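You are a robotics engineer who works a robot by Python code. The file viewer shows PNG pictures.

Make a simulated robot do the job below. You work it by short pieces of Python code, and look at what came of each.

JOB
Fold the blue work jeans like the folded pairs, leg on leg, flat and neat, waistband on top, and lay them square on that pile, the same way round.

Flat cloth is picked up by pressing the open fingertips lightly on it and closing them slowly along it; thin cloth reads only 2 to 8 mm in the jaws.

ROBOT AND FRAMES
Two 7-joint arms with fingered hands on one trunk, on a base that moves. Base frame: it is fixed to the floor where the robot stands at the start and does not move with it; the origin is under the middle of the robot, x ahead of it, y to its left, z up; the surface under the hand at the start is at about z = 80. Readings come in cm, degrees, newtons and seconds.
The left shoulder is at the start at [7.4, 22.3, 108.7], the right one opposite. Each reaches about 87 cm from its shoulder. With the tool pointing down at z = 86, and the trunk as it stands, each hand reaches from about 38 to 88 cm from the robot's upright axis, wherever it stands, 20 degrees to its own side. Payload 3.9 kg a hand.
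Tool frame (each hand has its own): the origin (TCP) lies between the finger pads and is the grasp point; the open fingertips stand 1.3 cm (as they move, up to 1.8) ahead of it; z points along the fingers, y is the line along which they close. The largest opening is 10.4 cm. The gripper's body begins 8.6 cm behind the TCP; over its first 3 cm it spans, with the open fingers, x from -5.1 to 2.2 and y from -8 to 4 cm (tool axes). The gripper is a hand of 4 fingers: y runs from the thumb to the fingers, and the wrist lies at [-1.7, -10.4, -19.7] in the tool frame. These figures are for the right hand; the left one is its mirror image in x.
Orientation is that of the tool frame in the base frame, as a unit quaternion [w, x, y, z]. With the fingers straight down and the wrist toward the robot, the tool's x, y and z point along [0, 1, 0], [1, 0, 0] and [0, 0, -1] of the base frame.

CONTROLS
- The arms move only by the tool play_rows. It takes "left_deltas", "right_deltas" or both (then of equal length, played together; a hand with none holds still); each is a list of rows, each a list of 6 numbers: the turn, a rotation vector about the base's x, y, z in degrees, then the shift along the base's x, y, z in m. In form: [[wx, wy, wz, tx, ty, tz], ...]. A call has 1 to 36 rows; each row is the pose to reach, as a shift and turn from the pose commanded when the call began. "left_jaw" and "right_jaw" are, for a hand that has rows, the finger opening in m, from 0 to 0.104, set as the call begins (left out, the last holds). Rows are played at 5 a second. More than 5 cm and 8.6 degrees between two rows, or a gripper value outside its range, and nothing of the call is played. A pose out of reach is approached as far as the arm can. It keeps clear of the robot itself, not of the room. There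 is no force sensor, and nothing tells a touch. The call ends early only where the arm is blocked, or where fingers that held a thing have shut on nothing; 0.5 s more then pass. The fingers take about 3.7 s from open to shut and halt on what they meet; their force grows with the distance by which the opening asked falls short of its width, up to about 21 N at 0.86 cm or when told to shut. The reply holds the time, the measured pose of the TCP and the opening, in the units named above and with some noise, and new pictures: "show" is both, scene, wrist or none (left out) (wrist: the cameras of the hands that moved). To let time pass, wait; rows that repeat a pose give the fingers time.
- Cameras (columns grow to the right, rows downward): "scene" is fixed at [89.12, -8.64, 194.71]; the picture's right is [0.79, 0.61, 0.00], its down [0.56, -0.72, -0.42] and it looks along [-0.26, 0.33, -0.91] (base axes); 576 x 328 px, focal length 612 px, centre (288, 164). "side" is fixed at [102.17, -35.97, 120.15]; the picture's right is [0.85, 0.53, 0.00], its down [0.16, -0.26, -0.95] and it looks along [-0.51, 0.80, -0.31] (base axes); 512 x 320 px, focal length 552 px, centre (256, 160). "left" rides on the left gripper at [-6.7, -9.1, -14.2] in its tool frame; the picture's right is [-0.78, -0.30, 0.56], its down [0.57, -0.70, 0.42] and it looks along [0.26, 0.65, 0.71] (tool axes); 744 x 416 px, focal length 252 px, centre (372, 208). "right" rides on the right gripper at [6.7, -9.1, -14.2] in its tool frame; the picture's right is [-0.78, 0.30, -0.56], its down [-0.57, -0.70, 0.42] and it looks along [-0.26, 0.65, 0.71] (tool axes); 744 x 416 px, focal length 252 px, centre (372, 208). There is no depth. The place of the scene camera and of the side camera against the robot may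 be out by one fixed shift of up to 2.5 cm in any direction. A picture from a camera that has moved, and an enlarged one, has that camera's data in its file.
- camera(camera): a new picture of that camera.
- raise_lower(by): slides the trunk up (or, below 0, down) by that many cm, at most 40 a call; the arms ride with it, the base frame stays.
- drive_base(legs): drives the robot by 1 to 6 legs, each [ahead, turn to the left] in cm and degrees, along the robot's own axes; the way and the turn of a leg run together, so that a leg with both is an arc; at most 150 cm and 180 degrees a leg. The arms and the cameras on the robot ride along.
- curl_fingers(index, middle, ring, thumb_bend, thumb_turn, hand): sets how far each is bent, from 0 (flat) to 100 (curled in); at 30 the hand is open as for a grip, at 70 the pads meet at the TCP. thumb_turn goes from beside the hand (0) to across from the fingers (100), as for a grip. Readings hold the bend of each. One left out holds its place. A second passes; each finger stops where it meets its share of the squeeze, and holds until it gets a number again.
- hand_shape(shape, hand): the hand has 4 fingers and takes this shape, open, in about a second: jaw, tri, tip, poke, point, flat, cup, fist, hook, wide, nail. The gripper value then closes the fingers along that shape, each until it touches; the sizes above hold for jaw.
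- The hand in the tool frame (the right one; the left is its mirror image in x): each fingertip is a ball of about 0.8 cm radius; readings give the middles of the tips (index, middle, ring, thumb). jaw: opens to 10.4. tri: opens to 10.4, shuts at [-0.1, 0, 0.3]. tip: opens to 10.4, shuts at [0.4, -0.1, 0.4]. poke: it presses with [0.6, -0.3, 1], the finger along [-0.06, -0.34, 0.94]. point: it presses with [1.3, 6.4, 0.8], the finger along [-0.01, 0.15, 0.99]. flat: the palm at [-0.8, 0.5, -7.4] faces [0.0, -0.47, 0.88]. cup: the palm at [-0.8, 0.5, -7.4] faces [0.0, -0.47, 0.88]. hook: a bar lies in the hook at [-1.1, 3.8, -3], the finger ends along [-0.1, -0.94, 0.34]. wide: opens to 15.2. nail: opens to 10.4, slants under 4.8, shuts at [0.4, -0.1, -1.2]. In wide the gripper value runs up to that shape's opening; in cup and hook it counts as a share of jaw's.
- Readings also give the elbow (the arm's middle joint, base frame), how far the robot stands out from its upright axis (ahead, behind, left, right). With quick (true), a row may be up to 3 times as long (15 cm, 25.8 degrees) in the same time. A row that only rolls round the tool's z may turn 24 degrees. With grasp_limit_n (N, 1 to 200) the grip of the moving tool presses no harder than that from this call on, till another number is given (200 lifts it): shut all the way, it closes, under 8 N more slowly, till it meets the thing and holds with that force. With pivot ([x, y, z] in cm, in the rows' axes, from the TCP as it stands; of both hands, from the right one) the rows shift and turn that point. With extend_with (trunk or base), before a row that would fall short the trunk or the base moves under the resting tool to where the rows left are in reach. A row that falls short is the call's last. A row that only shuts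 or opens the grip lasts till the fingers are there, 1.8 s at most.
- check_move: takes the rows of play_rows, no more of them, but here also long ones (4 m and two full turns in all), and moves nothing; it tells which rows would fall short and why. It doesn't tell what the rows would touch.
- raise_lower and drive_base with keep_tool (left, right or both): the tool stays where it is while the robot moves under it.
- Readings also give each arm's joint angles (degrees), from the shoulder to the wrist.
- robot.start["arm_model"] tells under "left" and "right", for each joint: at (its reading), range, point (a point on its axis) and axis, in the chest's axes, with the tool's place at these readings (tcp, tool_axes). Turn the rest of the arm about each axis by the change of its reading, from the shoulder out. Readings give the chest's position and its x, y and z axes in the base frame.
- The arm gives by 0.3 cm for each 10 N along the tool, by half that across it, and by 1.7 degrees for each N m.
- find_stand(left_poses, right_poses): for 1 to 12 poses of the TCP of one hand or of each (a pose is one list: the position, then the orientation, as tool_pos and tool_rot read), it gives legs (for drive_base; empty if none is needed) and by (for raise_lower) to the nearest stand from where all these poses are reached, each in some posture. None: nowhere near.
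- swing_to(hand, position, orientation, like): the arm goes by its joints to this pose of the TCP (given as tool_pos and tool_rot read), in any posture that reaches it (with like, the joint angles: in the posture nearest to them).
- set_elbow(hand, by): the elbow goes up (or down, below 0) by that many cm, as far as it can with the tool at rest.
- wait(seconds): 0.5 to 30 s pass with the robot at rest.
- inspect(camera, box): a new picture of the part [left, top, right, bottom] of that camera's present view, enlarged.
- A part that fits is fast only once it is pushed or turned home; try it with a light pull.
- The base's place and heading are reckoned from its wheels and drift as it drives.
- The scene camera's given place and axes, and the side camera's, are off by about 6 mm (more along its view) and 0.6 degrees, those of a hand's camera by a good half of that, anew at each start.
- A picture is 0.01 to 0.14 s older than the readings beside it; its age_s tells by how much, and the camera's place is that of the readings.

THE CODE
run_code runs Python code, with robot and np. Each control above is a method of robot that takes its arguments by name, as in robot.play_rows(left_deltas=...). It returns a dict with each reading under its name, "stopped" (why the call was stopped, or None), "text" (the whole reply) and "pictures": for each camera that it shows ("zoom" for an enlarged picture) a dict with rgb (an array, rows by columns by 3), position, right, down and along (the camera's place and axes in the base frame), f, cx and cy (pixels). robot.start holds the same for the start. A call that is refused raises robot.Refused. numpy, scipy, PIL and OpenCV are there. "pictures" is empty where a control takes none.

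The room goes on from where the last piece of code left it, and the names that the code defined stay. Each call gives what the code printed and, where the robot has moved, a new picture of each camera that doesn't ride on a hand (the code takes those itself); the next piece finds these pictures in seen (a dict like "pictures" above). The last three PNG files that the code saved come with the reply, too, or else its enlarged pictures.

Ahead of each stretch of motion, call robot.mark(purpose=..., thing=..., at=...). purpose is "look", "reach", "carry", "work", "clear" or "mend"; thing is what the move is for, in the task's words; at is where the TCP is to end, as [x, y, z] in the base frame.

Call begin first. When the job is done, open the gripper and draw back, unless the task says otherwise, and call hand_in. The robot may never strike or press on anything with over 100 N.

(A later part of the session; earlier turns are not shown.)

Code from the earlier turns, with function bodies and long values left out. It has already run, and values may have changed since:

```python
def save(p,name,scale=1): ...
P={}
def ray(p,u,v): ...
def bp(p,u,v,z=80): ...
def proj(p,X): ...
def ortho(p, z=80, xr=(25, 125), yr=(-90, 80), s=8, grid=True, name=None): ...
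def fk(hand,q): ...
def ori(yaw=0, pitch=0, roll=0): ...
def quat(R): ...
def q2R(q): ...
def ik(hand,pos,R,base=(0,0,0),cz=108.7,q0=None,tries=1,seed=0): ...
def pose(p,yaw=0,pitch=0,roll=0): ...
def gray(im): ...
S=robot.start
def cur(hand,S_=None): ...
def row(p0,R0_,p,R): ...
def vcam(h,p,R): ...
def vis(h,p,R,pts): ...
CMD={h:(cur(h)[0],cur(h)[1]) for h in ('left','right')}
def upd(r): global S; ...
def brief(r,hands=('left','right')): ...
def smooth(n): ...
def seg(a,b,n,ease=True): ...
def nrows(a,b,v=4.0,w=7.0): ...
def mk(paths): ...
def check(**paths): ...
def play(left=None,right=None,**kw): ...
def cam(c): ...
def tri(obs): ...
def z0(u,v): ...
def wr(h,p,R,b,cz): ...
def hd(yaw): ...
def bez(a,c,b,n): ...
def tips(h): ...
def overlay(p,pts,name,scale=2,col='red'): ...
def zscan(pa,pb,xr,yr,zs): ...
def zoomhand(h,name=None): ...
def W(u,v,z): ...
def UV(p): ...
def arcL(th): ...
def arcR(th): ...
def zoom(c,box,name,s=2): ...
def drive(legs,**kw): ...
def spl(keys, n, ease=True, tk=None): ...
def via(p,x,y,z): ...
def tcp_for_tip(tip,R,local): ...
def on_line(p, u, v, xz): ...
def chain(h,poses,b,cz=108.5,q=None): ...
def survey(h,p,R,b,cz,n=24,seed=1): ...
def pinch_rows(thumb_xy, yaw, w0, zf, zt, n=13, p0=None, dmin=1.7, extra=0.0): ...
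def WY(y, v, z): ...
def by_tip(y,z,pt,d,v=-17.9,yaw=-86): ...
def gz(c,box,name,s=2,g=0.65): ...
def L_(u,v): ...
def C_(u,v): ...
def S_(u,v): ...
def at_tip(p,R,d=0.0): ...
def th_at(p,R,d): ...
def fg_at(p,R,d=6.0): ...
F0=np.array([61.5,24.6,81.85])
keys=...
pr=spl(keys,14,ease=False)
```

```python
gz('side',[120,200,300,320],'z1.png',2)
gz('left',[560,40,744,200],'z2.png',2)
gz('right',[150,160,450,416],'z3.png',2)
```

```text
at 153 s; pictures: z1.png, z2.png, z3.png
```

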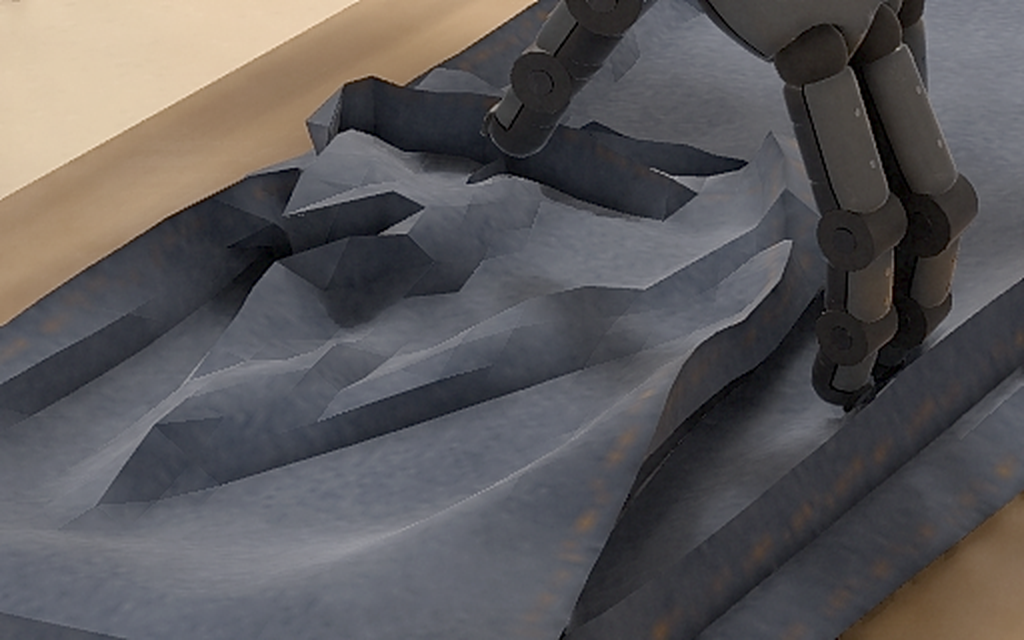

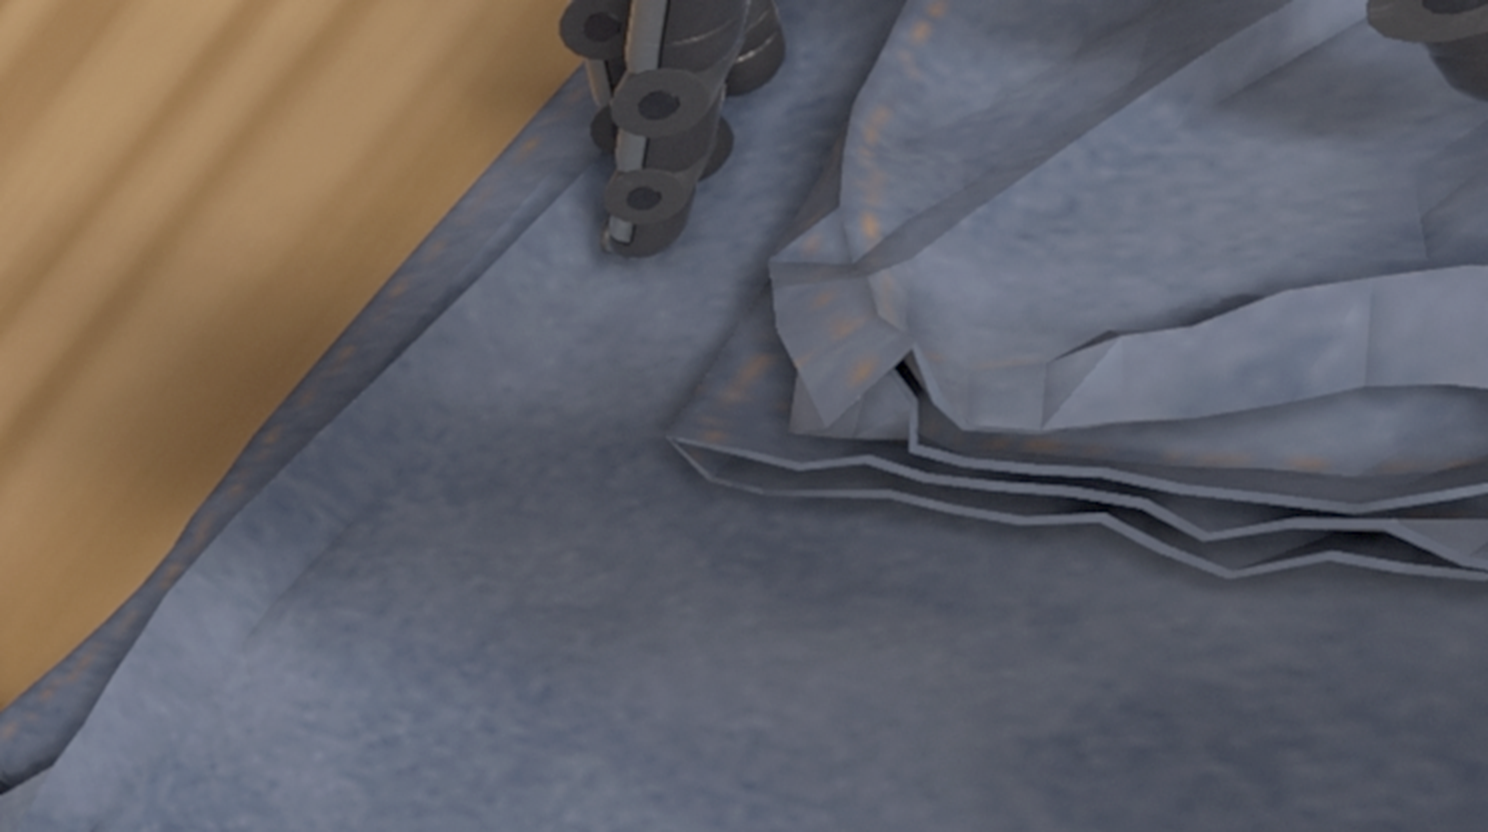

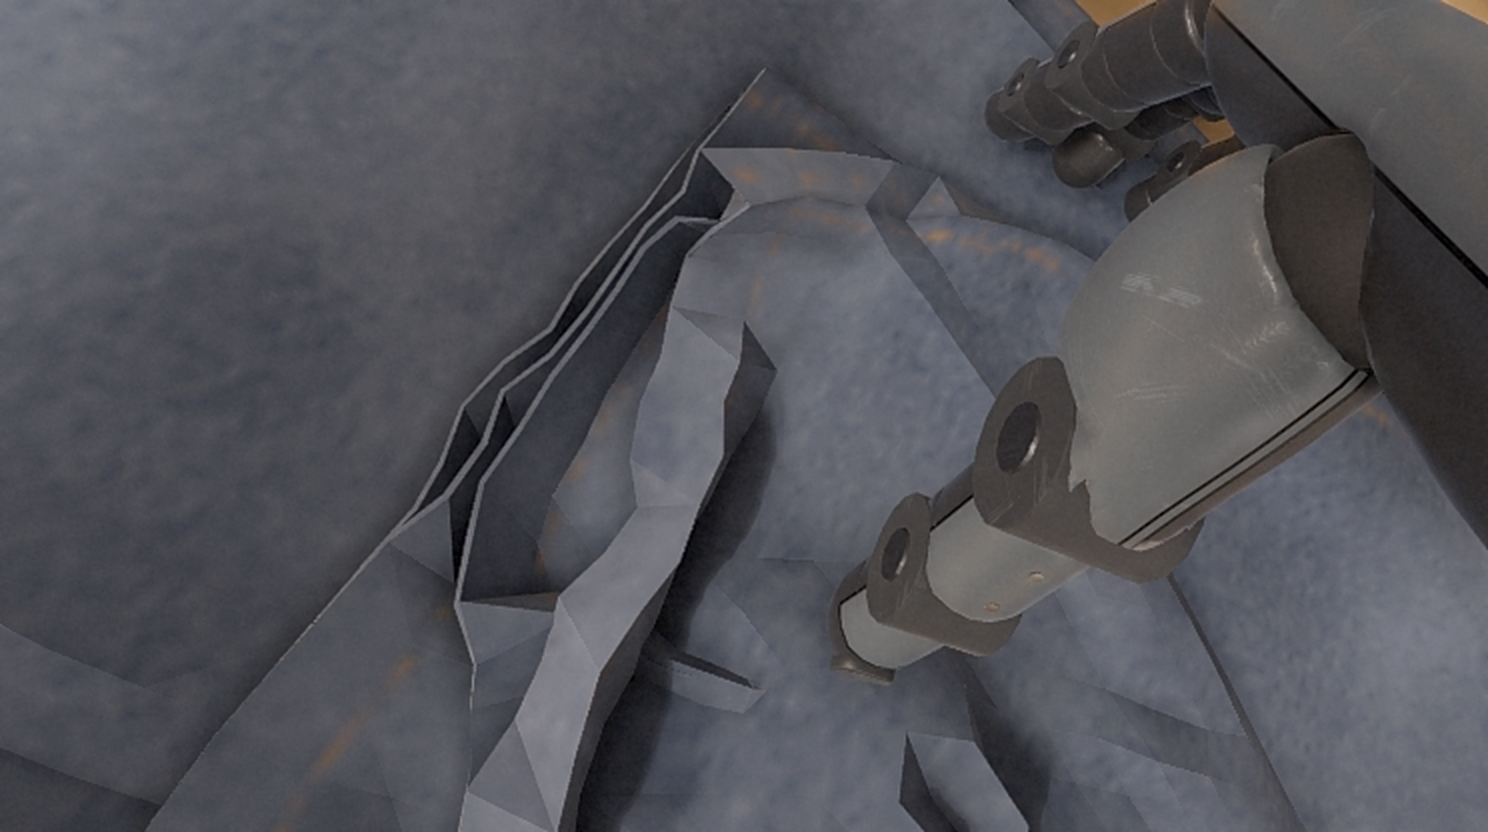

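```python
ps=P['side']; pr=P['right']; pl=P['left']
def zs(u,v): return (120+u/5.689,200+v/5.333)
def zr(u,v): return (150+u/4.96,160+v/3.25)
import PIL.Image as I
print(I.open('z1.png').size,I.open('z2.png').size,I.open('z3.png').size)
for nm,(u,v) in dict(cr1=(410,200),cr1b=(290,212),cr2=(400,238),cr2b=(335,322),rimN=(370,80),rimF=(690,195),ridgeK=(160,425),ridgeK2=(105,500),ridgeH=(790,240),nearflap=(295,172),nearflap2=(10,385)).items():
    # zoom keeps the picture's aspect
    uu,vv=210+(u-512)/5.333,260+(v-320)/5.333
    print(nm,[np.round(bp(ps,uu,vv,z),1) for z in (83,84.5)])
ortho(ps,z=83.3,xr=(40,80),yr=(-8,40),s=20,name='o_side.png')
ortho(pr,z=82.3,xr=(40,80),yr=(-8,40),s=20,name='o_right.png')
```

```text
(1024, 640) (1488, 832) (1488, 832)
cr1 [array([52.9, 23.3, 83. ]), array([54.9, 20.9, 84.5])]
cr1b [array([50.5, 20.9, 83. ]), array([52.6, 18.6, 84.5])]
cr2 [array([54.2, 21.3, 83. ]), array([56.1, 19. , 84.5])]
cr2b [array([55.8, 16.6, 83. ]), array([57.7, 14.4, 84.5])]
rimN [array([46.5, 29.3, 83. ]), array([48.7, 26.7, 84.5])]
rimF [array([59.5, 27.9, 83. ]), array([61.2, 25.3, 84.5])]
ridgeK [array([55.6, 10.2, 83. ]), array([57.5,  8.3, 84.5])]
ridgeK2 [array([56.9,  7. , 83. ]), array([58.7,  5.2, 84.5])]
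ridgeH [array([63.4, 27. , 83. ]), array([65. , 24.4, 84.5])]
nearflap [array([48.9, 23. , 83. ]), array([51.1, 20.6, 84.5])]
nearflap2 [array([51. ,  9.6, 83. ]), array([53.1,  7.8, 84.5])]
at 153 s; pictures: o_side.png, o_right.png
```

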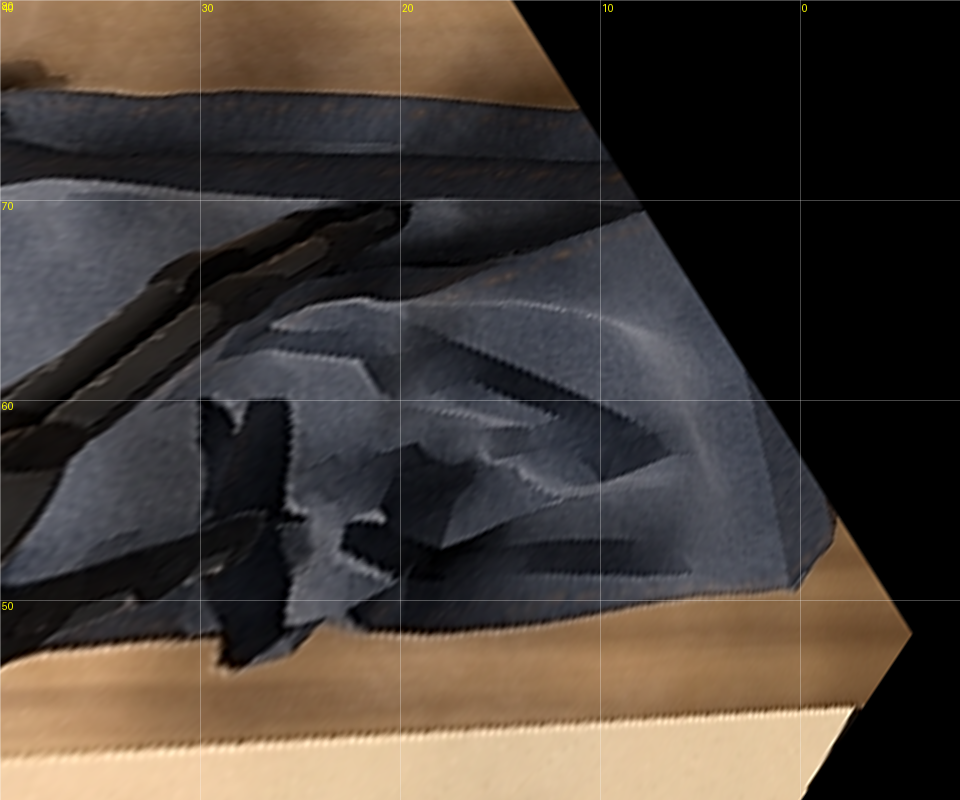

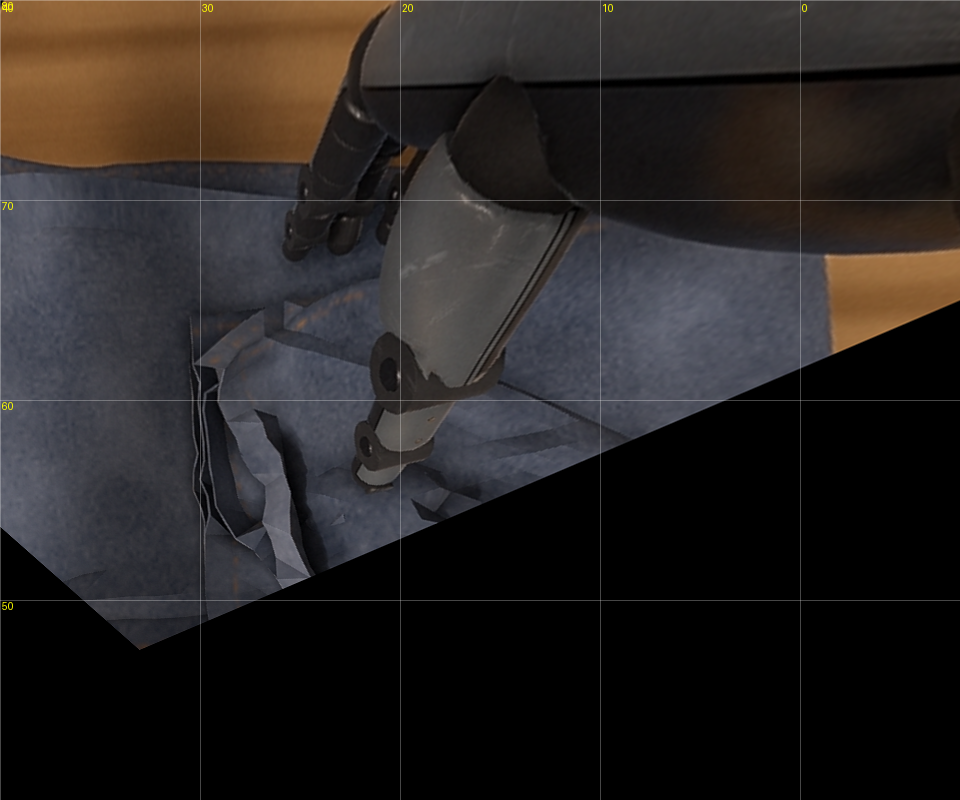

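```python
def loc_tips(h):
    return np.array(S[h+'_fingertips'])
print(S['left_fingertips'],S['right_fingertips'],S['left_gripper_width'])
p,R=cur('left'); print((tips('left')-p)@R)
p,R=cur('right'); LR=(tips('right')-p)@R; print(LR)
p,R=cur('left'); LL=(tips('left')-p)@R
Ra=ori(6,-16); pa=np.array([55.5,8.5,81.95])-Ra@LR[1]
p0,R0=CMD['right']
pathR=spl([(p0,R0),(p0+[-1,-1,4.0],R0),(pa+[1.5,3,4.2],Ra),(pa+[0,0,1.0],Ra),(pa,Ra)],14)
Rl=ori(-55,-16); 
tipA=np.array([53.3,22.6,82.4])
pl0=tipA-Rl@LL[1]
print(pl0+(Rl@LL.T).T)
pathL=spl([CMD['left'],(pl0+[3,12,9],ori(-45,-12)),(pl0+[0,0.3,3.5],Rl)],14)
print(check(left=pathL,right=pathR))
full=pathL+seg(pathL[-1],(pl0,Rl),3)+seg((pl0,Rl),(pl0+[-0.5,7,0],Rl),6)
print(check(left=full))
```

```text
[[-1.02, 3.82, 0.4], [1.09, 3.75, 0.37], [3.33, 3.77, 0.08], [-0.03, -4.01, 0.31]] [[1.19, 5.74, 0.33], [-1.0, 6.0, 0.4], [-3.58, 6.04, 0.08], [0.07, -5.98, 0.22]] 6.05
[[-1.02  3.82  0.4 ]
 [ 1.09  3.75  0.37]
 [ 3.33  3.77  0.08]
 [-0.03 -4.01  0.31]]
[[ 1.19  5.74  0.33]
 [-1.    6.    0.4 ]
 [-3.58  6.04  0.08]
 [ 0.07 -5.98  0.22]]
[[51.73246838 21.19090222 82.27676011]
 [53.3        22.6        82.4       ]
 [55.10181671 23.92873703 82.70002406]
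 [48.0809269  26.75526125 86.51954851]]
left hand would fall short: row 9, 10, 11, 12, 13, 14 (row 9: joint 1, 4 at its end (1 is at the shoulder); short by 2.8 cm and 2.0 degrees; the last pose is in reach with the trunk moved by 10.0 cm; with extend_with the robot looks for a place from which the rows are in reach)
left fingertips at the last pose, as now bent (base frame): [[51.7, 21.5, 85.8], [53.3, 22.9, 85.9], [55.1, 24.2, 86.3], [48.1, 27.0, 90.0]]
right fingertips at the last pose, as now bent (base frame): [[55.2, 10.7, 82.2], [55.6, 8.4, 82.0], [55.9, 6.0, 82.3], [44.0, 8.4, 85.6]]
left hand would fall short: row 9, 10, 11, 12, 13, 14 (row 9: joint 1, 4 at its end (1 is at the shoulder); short by 2.8 cm and 2.0 degrees; the last pose is in reach with the trunk moved by 10.0 cm; with extend_with the robot looks for a place from which the rows are in reach)
left fingertips at the last pose, as now bent (base frame): [[51.7, 21.5, 85.8], [53.3, 22.9, 85.9], [55.1, 24.2, 86.3], [48.1, 27.0, 90.0]]
right fingertips at the last pose, as now bent (base frame): [[55.2, 10.7, 82.2], [55.6, 8.4, 82.0], [55.9, 6.0, 82.3], [44.0, 8.4, 85.6]]
left hand would fall short: row 9, 10, 11, 12, 13, 14, 15, 16, 17, 18, 19, 20 (row 9: joint 1, 4 at its end (1 is at the shoulder); short by 2.8 cm and 2.0 degrees; another posture of the arm reaches the last pose; with extend_with the robot looks for a place from which the rows are in reach)
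left fingertips at the last pose, as now bent (base frame): [[51.2, 28.2, 82.3], [52.8, 29.6, 82.4], [54.6, 30.9, 82.8], [47.6, 33.7, 86.5]]
left hand would fall short: row 9, 10, 11, 12, 13, 14, 15, 16, 17, 18, 19, 20 (row 9: joint 1, 4 at its end (1 is at the shoulder); short by 2.8 cm and 2.0 degrees; another posture of the arm reaches the last pose; with extend_with the robot looks for a place from which the rows are in reach)
left fingertips at the last pose, as now bent (base frame): [[51.2, 28.2, 82.3], [52.8, 29.6, 82.4], [54.6, 30.9, 82.8], [47.6, 33.7, 86.5]]
at 155 s; pictures: scene, side
```

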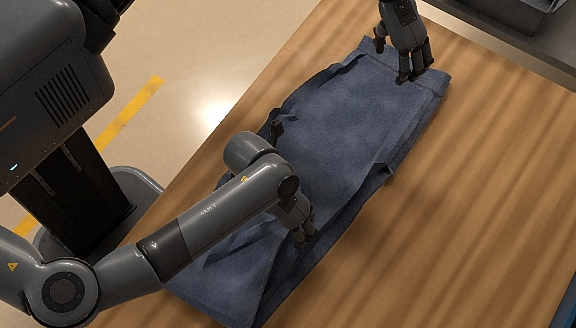

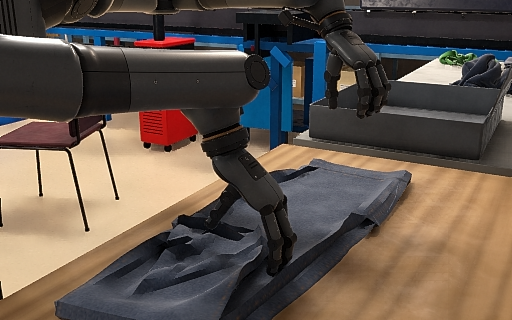

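```python
am=robot.start['arm_model']
for h in ['left','right']:
    m=am[h]
    print(h,[ (j['range']) for j in (m['joints'] if 'joints' in m else [])] if isinstance(m,dict) else m)
def tryL(yaw,pitch,roll,mid=(4,10,7)):
    Rl=ori(yaw,pitch,roll); pl0=tipA-Rl@LL[1]
    pathL=spl([CMD['left'],(pl0+np.array(mid),ori((yaw-20)/2,pitch*0.8,roll*0.7)),(pl0+[0,0.3,3.5],Rl)],14)
    full=pathL+seg(pathL[-1],(pl0,Rl),3)+seg((pl0,Rl),(pl0+[-0.5,7,0],Rl),6)
    import io,contextlib
    with contextlib.redirect_stdout(io.StringIO()):
        t=check(left=full)
    return t.split('\n')[0][:170]
for y,p_,r in [(-55,-30,0),(-30,-30,0),(-30,-25,0),(-80,-20,0),(-80,-30,0),(-10,-30,0),(-45,-35,-8),(20,-30,0),(50,-25,0),(70,-20,0)]:
    print(y,p_,r,tryL(y,p_,r))
```

```text
left []
right []
-55 -30 0 left hand would fall short: row 9, 10, 11, 12, 13, 14, 15, 16, 17, 18, 19, 20, 21, 22, 23 (row 9: the arm would meet the other arm; short by 1.4 cm and 2.0 degrees; the l
-30 -30 0 left hand would fall short: row 8, 9, 10, 11, 12, 13, 14, 15, 16, 17, 18, 19, 20, 21, 22, 23 (row 8: the arm would meet the other arm; short by 1.3 cm and 1.0 degrees; th
-30 -25 0 left hand would fall short: row 9, 10, 11, 12, 13, 14, 15, 16, 17, 18, 19, 20, 21, 22, 23 (row 9: the arm would meet the other arm; short by 0.9 cm and 0.0 degrees; the l
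-80 -20 0 left hand would fall short: row 10, 11, 12, 13, 14, 15, 16, 17, 18, 19, 20, 21, 22, 23 (row 10: the arm would meet the other arm; short by 1.5 cm and 4.0 degrees; the las
-80 -30 0 left hand would fall short: row 9, 10, 11, 12, 13, 14, 15, 16, 17, 18, 19, 20, 21, 22, 23 (row 9: the arm would meet the other arm; short by 1.5 cm and 3.0 degrees; the l
-10 -30 0 left hand would fall short: row 8, 9, 10, 11, 12, 13, 14, 15, 16, 17, 18, 19, 20, 21, 22, 23 (row 8: the arm would meet the other arm; short by 2.8 cm and 1.0 degrees; th
-45 -35 -8 left hand would fall short: row 9, 10, 11, 12, 13, 14, 15, 16, 17, 18, 19, 20, 21, 22, 23 (row 9: the arm would meet the other arm; short by 2.2 cm and 2.0 degrees; the l
20 -30 0 left hand would fall short: row 7, 8, 9, 10, 11, 12, 13, 14, 15, 16, 17, 18, 19, 20, 21, 22, 23 (row 7: the arm would meet the other arm; short by 0.9 cm and 2.0 degrees;
50 -25 0 left hand would fall short: row 7, 8, 9, 10, 11, 12, 13, 14, 15, 16, 17, 18, 19, 20, 21, 22, 23 (row 7: the arm would meet the other arm; short by 1.4 cm and 4.0 degrees;
70 -20 0 left hand would fall short: row 7, 8, 9, 10, 11, 12, 13, 14, 15, 16, 17, 18, 19, 20, 21, 22, 23 (row 7: the arm would meet the other arm; short by 1.8 cm and 6.0 degrees;
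at 158 s; pictures: scene, side
```

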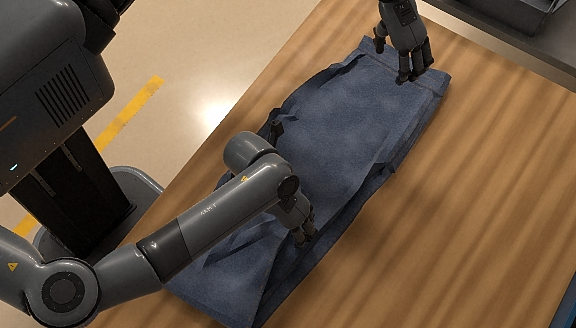

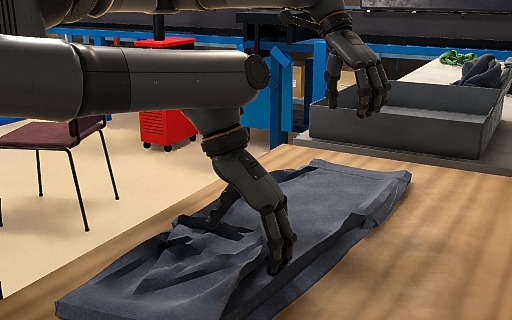

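```python
print(str(am['left'])[:900])
import io,contextlib
def qcheck(**k):
    with contextlib.redirect_stdout(io.StringIO()):
        t=check(**k)
    return ' | '.join(l[:230] for l in t.split('\n') if 'fingertips at' not in l)
def tryL(yaw,pitch,roll,mid=(4,10,7)):
    Rl=ori(yaw,pitch,roll); pl0=tipA-Rl@LL[1]
    pathL=spl([CMD['left'],(pl0+np.array(mid),ori((yaw-20)/2,pitch*0.8,roll*0.7)),(pl0+[0,0.3,3.5],Rl)],14)
    full=pathL+seg(pathL[-1],(pl0,Rl),3)+seg((pl0,Rl),(pl0+[-0.5,7,0],Rl),6)
    return qcheck(left=full,right=pathR+[pathR[-1]]*9)
for y,p_,r in [(-55,-30,0),(-30,-30,0),(-80,-20,0),(-80,-30,0),(-65,-25,0),(-45,-35,-8)]:
    print(y,p_,r,tryL(y,p_,r))
```

```text
{'at': [10.43, 64.79, 19.73, 132.72, 65.75, -98.62, 33.0], 'range': [[-66.0, 170.0], [-23.0, 147.0], [-147.0, 147.0], [2.0, 144.0], [-164.0, 164.0], [-115.0, 115.0], [-172.0, 172.0]], 'point': [[6.98, 15.34, 0.01], [7.35, 22.29, 0.04], [8.41, 30.11, -3.56], [13.51, 48.64, -10.58], [21.71, 44.89, -3.76], [37.48, 37.47, 12.71], [40.82, 37.45, 8.34]], 'axis': [[0.0001, -0.9553, -0.2956], [0.9835, -0.0535, 0.173], [-0.1221, -0.9015, 0.4152], [0.458, -0.4223, -0.7822], [-0.5641, 0.542, -0.6229], [-0.4383, -0.8359, -0.3304], [-0.6072, 0.0044, 0.7945]], 'slides': [False, False, False, False, False, False, False], 'tcp': [48.05, 35.71, -6.87], 'tool_axes': [[0.0067, 1.0, -0.0005], [1.0, -0.0067, 0.0068], [0.0068, -0.0005, -1.0]]}
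-55 -30 0 every row is in reach
-30 -30 0 every row is in reach
-80 -20 0 left hand would fall short: row 13, 14 (row 13: joint 1, 4 at its end (1 is at the shoulder); short by 0.9 cm and 3.0 degrees; the last pose is in reach with the trunk moved by -5.0 cm; with extend_with the robot looks for a place
-80 -30 0 left hand would fall short: row 16, 17, 18, 19 (row 16: joint 1, 2 at its end (1 is at the shoulder); short by 1.6 cm and 0.0 degrees; the last pose is in reach with the trunk moved by 10.0 cm; with extend_with the robot looks for
-65 -25 0 left hand would fall short: row 17 (row 17: joint 1, 2 at its end (1 is at the shoulder); short by 0.5 cm and 0.0 degrees; the last pose is in reach with the trunk moved by -5.0 cm; with extend_with the robot looks for a place fro
-45 -35 -8 every row is in reach
at 160 s; pictures: scene, side
```

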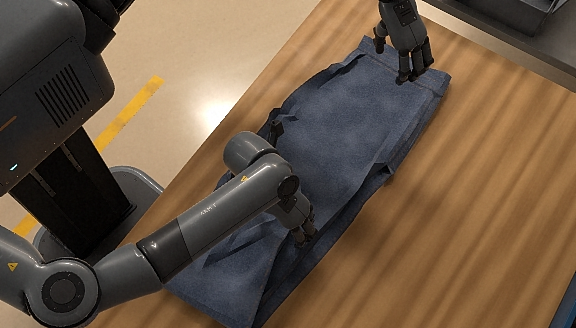

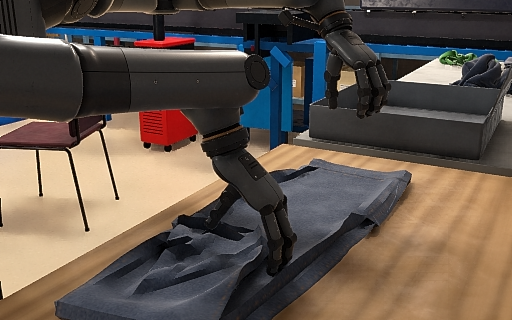

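```python
LL8=np.array([[-1.1,4.85,0.38],[1.1,4.85,0.4],[3.4,4.9,0.05],[0,-5,0.25]])
Rl=ori(-50,-30); pl0=tipA-Rl@LL8[1]
print(pl0+(Rl@LL8.T).T)
pathL=spl([CMD['left'],(pl0+np.array((4,10,7)),ori(-35,-24)),(pl0+[0,0.3,3.2],Rl)],14)
full=pathL+seg(pathL[-1],(pl0,Rl),3)+seg((pl0,Rl),(pl0+[-0.5,7,0],Rl),6)
t=qcheck(left=full,right=pathR+[pathR[-1]]*9); print(t)
if 'every row' in t:
    robot.mark(purpose='mend',thing='hem layer of the jeans: hold the knee end and smooth the hem out',at=[float(x) for x in pathL[-1][0]])
    r=play(left=pathL,right=pathR,left_jaw=0.08)
    print(tips('left'),tips('right'))
    for c in ['left','right','side']: cam(c)
    save(P['left'],'left.png',1.5); save(P['right'],'right.png',1.5)
    gz('side',[80,200,272,320],'z1.png',2)
```

```text
[[51.76162011 21.03042313 82.29892696]
 [53.3        22.6        82.4       ]
 [55.11371075 24.02057104 82.72776706]
 [47.47101997 26.31177857 89.50638386]]
every row is in reach
Traceback (most recent call last):
  File "code81", line 9, in <module>
    r=play(left=pathL,right=pathR,left_jaw=0.08)
  File "code9", line 31, in play
    r=upd(robot.play_rows(**mk(paths),**kw))
          ~~~~~~~~~~~~~~~^^^^^^^^^^^^^^^^^^
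Refused: row 6 steps farther than a row can; nothing moved
at 163 s; pictures: scene, side
```

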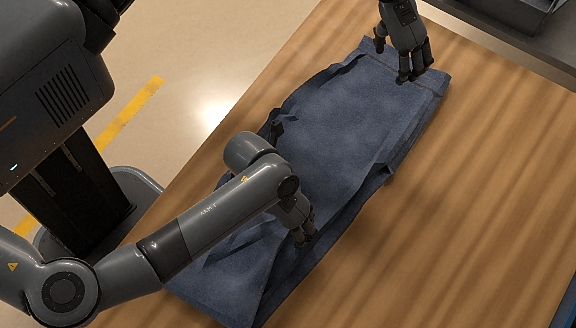

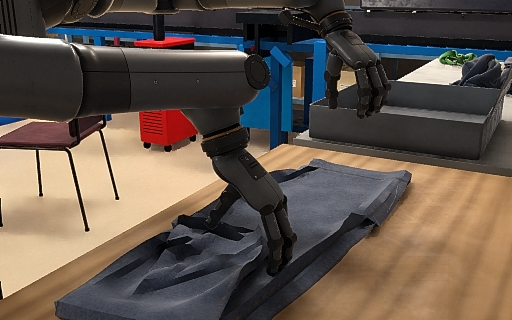

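```python
from scipy.spatial.transform import Rotation as Rot
def steps(h,path):
    pp=[CMD[h]]+list(path)
    return max(np.linalg.norm(b[0]-a[0]) for a,b in zip(pp,pp[1:])), max(np.degrees(Rot.from_matrix(b[1]@a[1].T).magnitude()) for a,b in zip(pp,pp[1:]))
pathR=spl([(p0,R0),(p0+[-1,-1,4.0],R0),(pa+[1.5,3,4.2],Ra),(pa+[0,0,1.0],Ra),(pa,Ra)],17)
pathL=spl([CMD['left'],(pl0+np.array((4,10,7)),ori(-35,-24)),(pl0+[0,0.3,3.2],Rl)],17)
print(steps('left',pathL),steps('right',pathR))
print(np.round([p for p,_ in pathR],1))
full=pathL+seg(pathL[-1],(pl0,Rl),3)+seg((pl0,Rl),(pl0+[-0.5,7,0],Rl),6)
t=qcheck(left=full,right=pathR+[pathR[-1]]*9); print(t)
if 'every row' in t:
    robot.mark(purpose='mend',thing='hem layer of the jeans: hold the knee end and smooth the hem out',at=[float(x) for x in pathL[-1][0]])
    r=play(left=pathL,right=pathR,left_jaw=0.08)
    print(tips('left'),tips('right'))
    for c in ['left','right','side']: cam(c)
    save(P['left'],'left.png',1.5); save(P['right'],'right.png',1.5)
    gz('side',[80,200,272,320],'z1.png',2)
```

```text
(np.float64(3.4423345696126852), np.float64(6.179741022821764)) (np.float64(5.417393452597636), np.float64(2.269296133342174e-14))
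[[62.2 23.5 84.4]
 [62.1 23.4 85.3]
 [61.9 23.3 86.3]
 [61.6 23.  87.2]
 [61.2 22.6 87.7]
 [59.5 20.8 87.9]
 [55.7 16.9 88.1]
 [52.1 13.  88.2]
 [50.9 11.2 88. ]
 [50.3 10.  87. ]
 [49.9  9.2 85.7]
 [49.8  8.9 84.9]
 [49.8  8.9 84.6]
 [49.8  8.9 84.3]
 [49.8  8.9 84.1]
 [49.8  8.9 84. ]
 [49.8  8.9 84. ]]
every row is in reach
Traceback (most recent call last):
  File "code82", line 13, in <module>
    r=play(left=pathL,right=pathR,left_jaw=0.08)
  File "code9", line 31, in play
    r=upd(robot.play_rows(**mk(paths),**kw))
          ~~~~~~~~~~~~~~~^^^^^^^^^^^^^^^^^^
Refused: row 7 steps farther than a row can; nothing moved
at 165 s; pictures: scene, side
```

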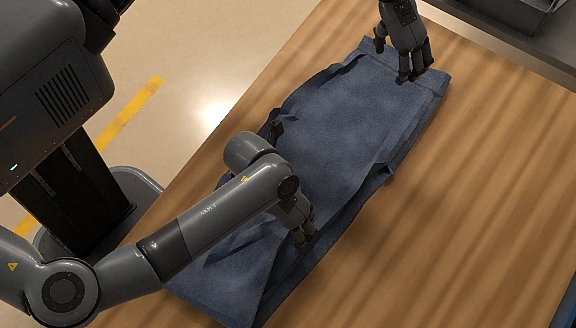

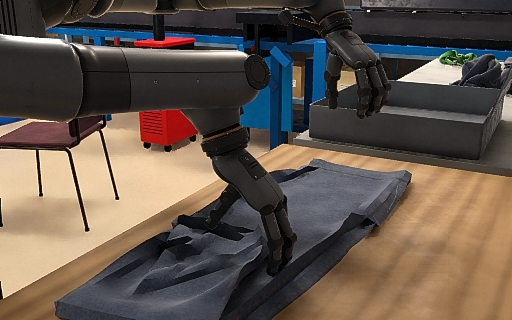

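```python
from scipy.interpolate import PchipInterpolator
from scipy.spatial.transform import Slerp
def flow(keys,n,acc=0.22,wr=0.5):
    Pk=np.array([k[0] for k in keys],float); Rk=Rot.from_matrix([k[1] for k in keys])
    d=np.sqrt(np.linalg.norm(np.diff(Pk,axis=0),axis=1)**2+(wr*np.degrees((Rk[1:]*Rk[:-1].inv()).magnitude()))**2)+1e-6
    s=np.r_[0,np.cumsum(d)]
    ss=np.linspace(0,s[-1],600)
    Pd=PchipInterpolator(s,Pk)(ss); Rd=Slerp(s,Rk)(ss)
    dd=np.sqrt(np.linalg.norm(np.diff(Pd,axis=0),axis=1)**2+(wr*np.degrees((Rd[1:]*Rd[:-1].inv()).magnitude()))**2)+1e-9
    L=np.r_[0,np.cumsum(dd)]
    t=(np.arange(n)+0.5)/n
    v=np.minimum(1,np.minimum(t,1-t)/acc+0.1)
    u=np.cumsum(v)/v.sum()*L[-1]
    sx=np.clip(np.interp(u,L,ss),0,s[-1])
    Po=PchipInterpolator(s,Pk)(sx); Ro=Slerp(s,Rk)(sx).as_matrix()
    return [(Po[i],Ro[i]) for i in range(n)]
pathR=flow([(p0,R0),(p0+[-1,-1,4.0],R0),(pa+[1.5,2.5,4.2],Ra),(pa+[0,0,1.0],Ra),(pa,Ra)],15)
pathL=flow([CMD['left'],(pl0+np.array((4,10,7)),ori(-35,-24)),(pl0+[0,0.3,3.2],Rl)],15)
print(steps('left',pathL),steps('right',pathR))
full=pathL+seg(pathL[-1],(pl0,Rl),3)+seg((pl0,Rl),(pl0+[-0.5,7,0],Rl),6)
t=qcheck(left=full,right=pathR+[pathR[-1]]*9); print(t)
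if 'every row' in t:
    robot.mark(purpose='mend',thing='hem layer of the jeans: hold the knee end and smooth the hem out',at=[float(x) for x in pathL[-1][0]])
    r=play(left=pathL,right=pathR,left_jaw=0.08)
    print(tips('left'),tips('right'))
    for c in ['left','right','side']: cam(c)
    save(P['left'],'left.png',1.5); save(P['right'],'right.png',1.5)
    gz('side',[80,200,272,320],'z1.png',2)
```

```text
(np.float64(3.012768561933634), np.float64(4.765912974741541)) (np.float64(2.016901683231715), np.float64(1.2369814775825292e-14))
every row is in reach
t 170.3 stopped None base [18.24, 4.68, -2.3] chest [18.07, 4.59, 118.62]
  left [50.19, 24.16, 89.27] w 8.05 bend [39.0, 39.0, 40.0, 39.0, 99.0] q [-59.3, 146.7, 47.5, 139.6, 95.9, -55.9, 35.6] elb [43.0, 43.2, 133.89]
  right [49.88, 8.92, 84.06] w 9.62 bend [31.0, 30.0, 30.0, 35.0, 97.0] q [69.6, 32.9, -81.7, 119.0, -130.4, 85.6, -86.1] elb [52.9, -26.2, 112.18]
[[51.63742131 21.31373045 85.53177567]
 [53.29695961 22.84521305 85.6662884 ]
 [55.0031104  24.38864684 86.14977742]
 [47.46847022 26.51038042 92.59248213]] [[55.16277598 10.65516084 82.17476929]
 [55.61386791  8.4998907  82.03360739]
 [55.99997488  5.94546349 82.32724498]
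 [44.09054912  8.4004356  85.48338027]]
at 172 s; pictures: scene, side, left.png, right.png, z1.png
```

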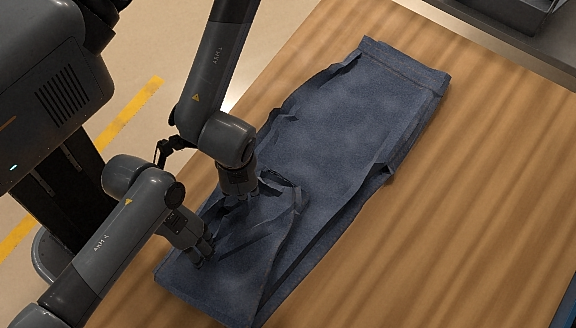

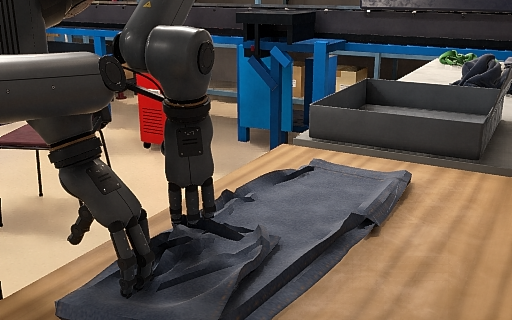

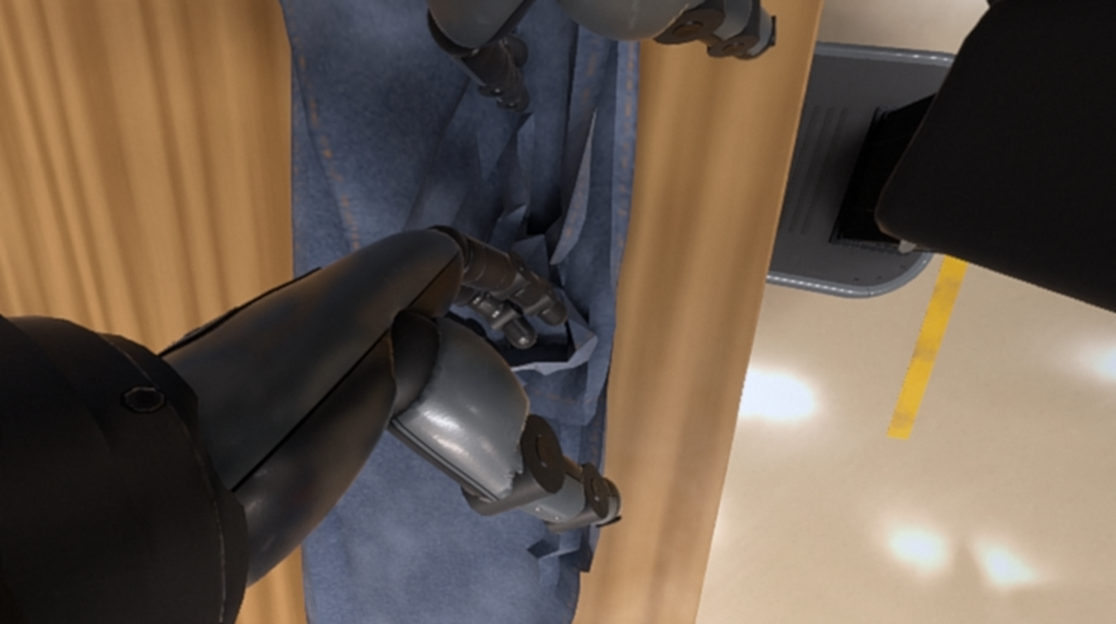

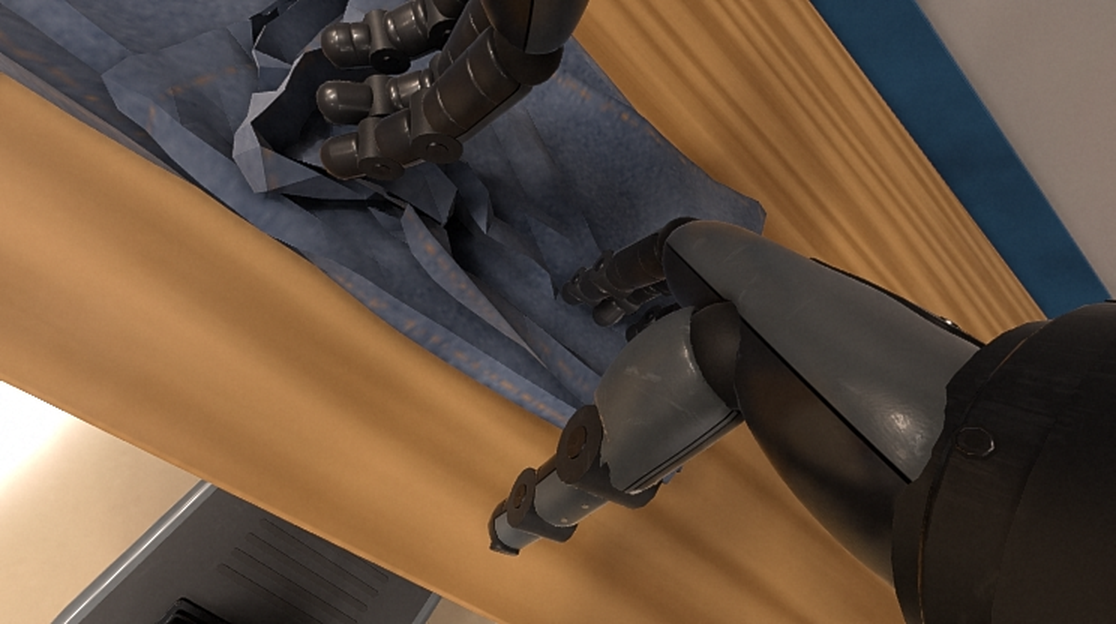

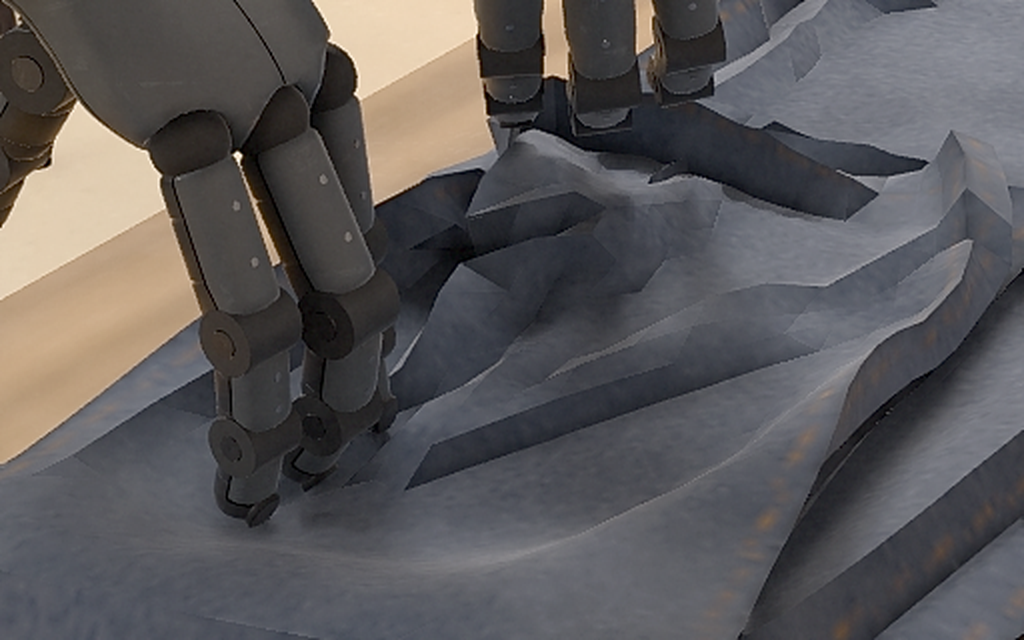

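```python
pA=pl0+[0,0,0.25]
pathL=flow([CMD['left'],(pA+[0,0,0.5],Rl),(pA+[-0.1,1.0,0],Rl),(pl0+[-0.4,4,0.15],Rl),(pl0+[-0.6,6.3,0.1],Rl)],12)
print(qcheck(left=pathL))
robot.mark(purpose='mend',thing='hem of the jeans: stroke the turned-up rim flat',at=[float(x) for x in pathL[-1][0]])
r=play(left=pathL)
print(tips('left'),tips('right'))
for c in ['left','right','side']: cam(c)
save(P['left'],'left.png',1.5); save(P['right'],'right.png',1.5)
gz('side',[80,200,272,320],'z1.png',2)
```

```text
left hand would fall short: row 4 (row 4: joint 1, 2 at its end (1 is at the shoulder); short by 0.8 cm and 0.0 degrees; another posture of the arm reaches the last pose; with extend_with the robot looks for a place from which the
!! left off time: 174.8
left_tool_pos: [50.14, 23.89, 87.57]
left_tool_rot: [-0.367, 0.847, 0.364, -0.127]
left_gripper_width: 8.05
left_shape: jaw
left_bend: [39.0, 39.0, 40.0, 39.0, 99.0]
left_fingertips: [[-1.2, 4.75, 0.41], [1.06, 4.81, 0.33], [3.38, 4.64, -0.01], [-0.07, -4.89, 0.23]]
left_joint angles: [-66.2, 146.7, 50.6, 138.3, 91.0, -56.8, 37.7]
left_elbow: [43.8, 43.61, 132.0]
left hand out of reach, approached as far as the arm can: row 4 (row 4: joint 1, 2 at its end (1 is at the shoulder); short by 0.8 cm and 0.0 degrees)
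right_tool_pos: [49.88, 8.92, 84.08]
right_tool_rot: [-0.093, 0.664, 0.
t 174.8 stopped None base [18.24, 4.68, -2.3] chest [18.08, 4.58, 118.48]
  left [50.14, 23.89, 87.57] w 8.05 bend [39.0, 39.0, 40.0, 39.0, 99.0] q [-66.2, 146.7, 50.6, 138.3, 91.0, -56.8, 37.7] elb [43.8, 43.61, 132.0]
[[51.58318074 21.04207072 83.83140024]
 [53.24181952 22.57486681 83.96198942]
 [54.94765267 24.11990236 84.44146668]
 [47.42237329 26.24080382 90.89537614]] [[55.16840403 10.65870914 82.21391498]
 [55.73077778  8.48419188 82.2341748 ]
 [56.0034612   5.94826954 82.35476348]
 [44.08659732  8.39843008 85.48646727]]
at 176 s; pictures: scene, side, left.png, right.png, z1.png
```

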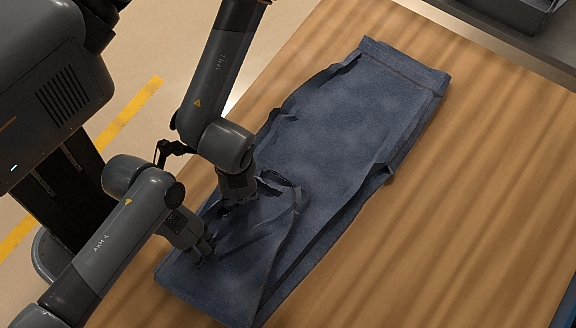

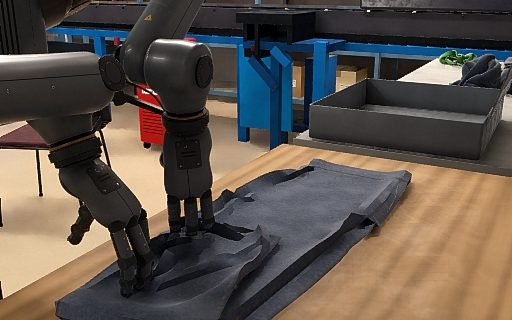

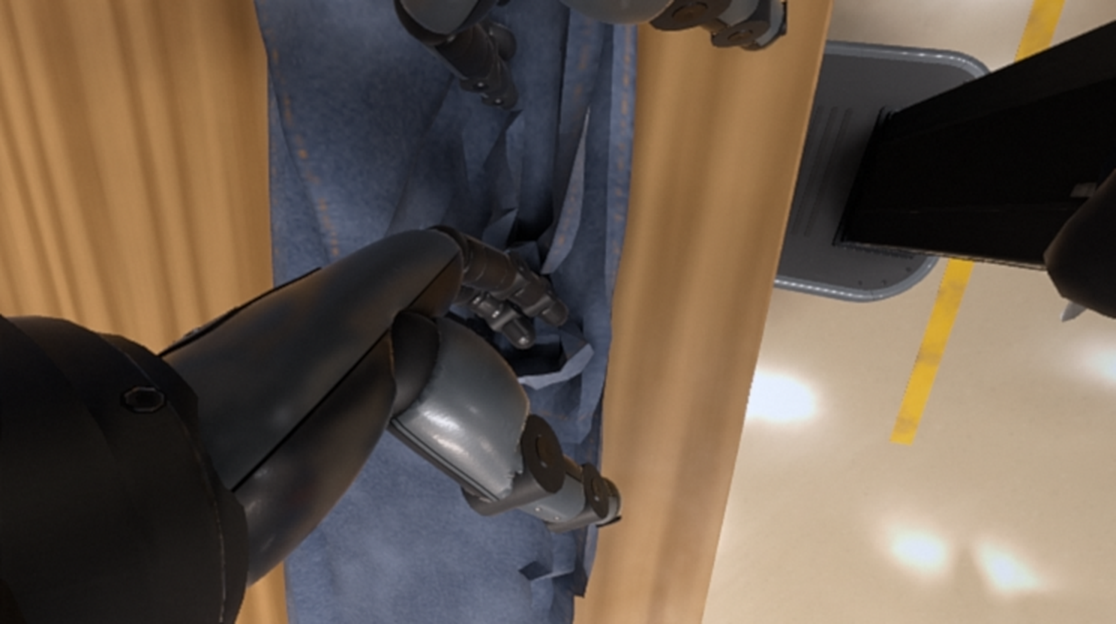

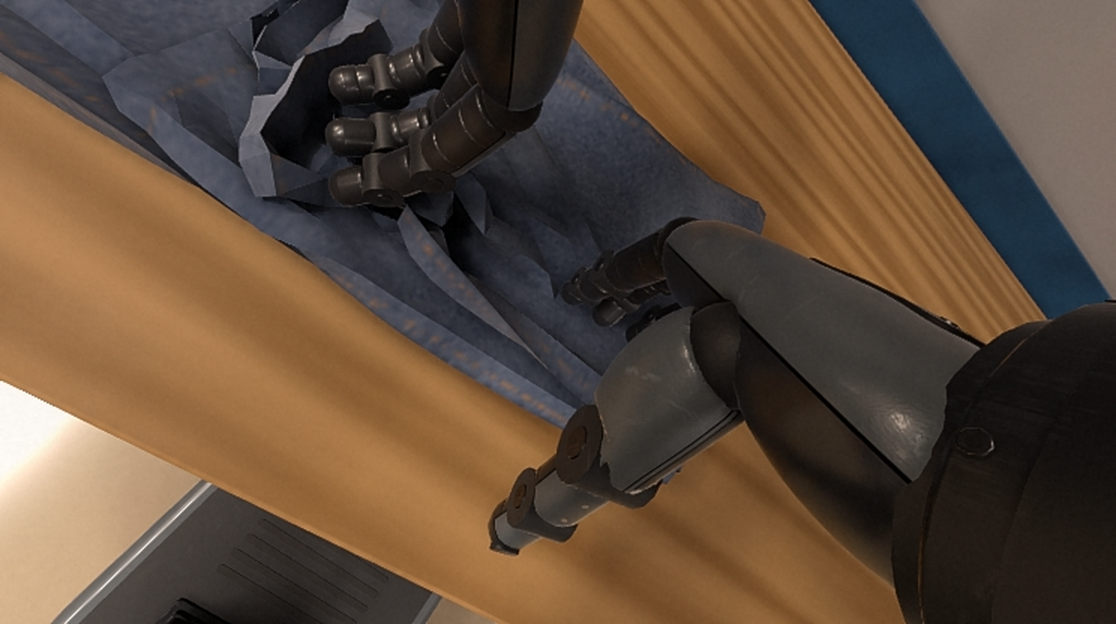

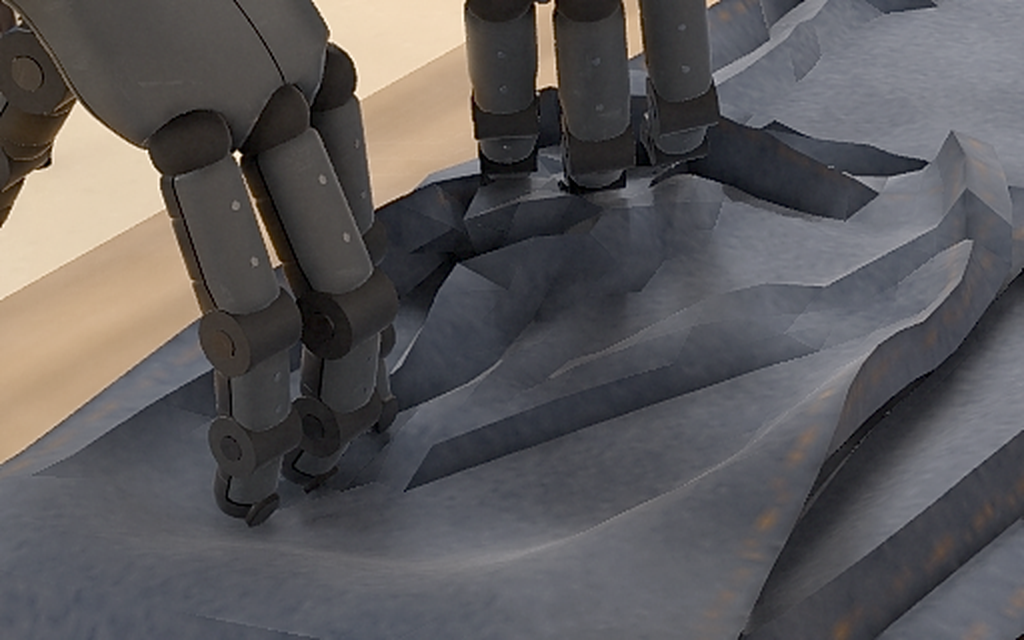

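```python
CMD['left']=cur('left')
pc,Rc=CMD['left']
for y,p_,r in [(-50,-36,-6),(-45,-38,-6),(-40,-36,-6),(-40,-40,-8),(-50,-30,-10),(-35,-38,-4)]:
    R2=ori(y,p_,r)
    tp=lambda x,y_,z:(np.array([x,y_,z])-R2@LL8[1],R2)
    path=flow([CMD['left'],tp(53.2,22.7,83.3),tp(53.2,23.6,82.7),tp(52.9,26.5,82.6),tp(52.7,29,82.55)],12)
    print(y,p_,r,qcheck(left=path)[:150], np.round((path[-1][0]+(R2@LL8.T).T)[:,2],2))
```

```text
-50 -36 -6 left hand would fall short: row 3, 4, 5, 6, 7, 8 (row 3: joint 1, 2 at its end (1 is at the shoulder); short by 0.4 cm and 3.0 degrees; another postur [82.66 82.55 82.63 90.48]
-45 -38 -6 left hand would fall short: row 3, 4, 5, 6, 7, 8, 9 (row 3: joint 1, 2 at its end (1 is at the shoulder); short by 0.5 cm and 4.0 degrees; another pos [82.65 82.55 82.62 90.68]
-40 -36 -6 left hand would fall short: row 3, 4, 5, 6, 7, 8 (row 3: joint 1, 2 at its end (1 is at the shoulder); short by 0.4 cm and 3.0 degrees; another postur [82.66 82.55 82.63 90.48]
-40 -40 -8 left hand would fall short: row 2, 3, 4, 5, 6, 7, 8, 9, 10 (row 2: joint 1, 2 at its end (1 is at the shoulder); short by 0.3 cm and 2.0 degrees; anot [82.72 82.55 82.54 90.9 ]
-50 -30 -10 every row is in reach [82.83 82.55 82.47 89.91]
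-35 -38 -4 left hand would fall short: row 2, 3, 4, 5, 6, 7, 8, 9 (row 2: joint 1, 2 at its end (1 is at the shoulder); short by 0.4 cm and 2.0 degrees; another  [82.57 82.55 82.7  90.63]
at 178 s; pictures: scene, side
```

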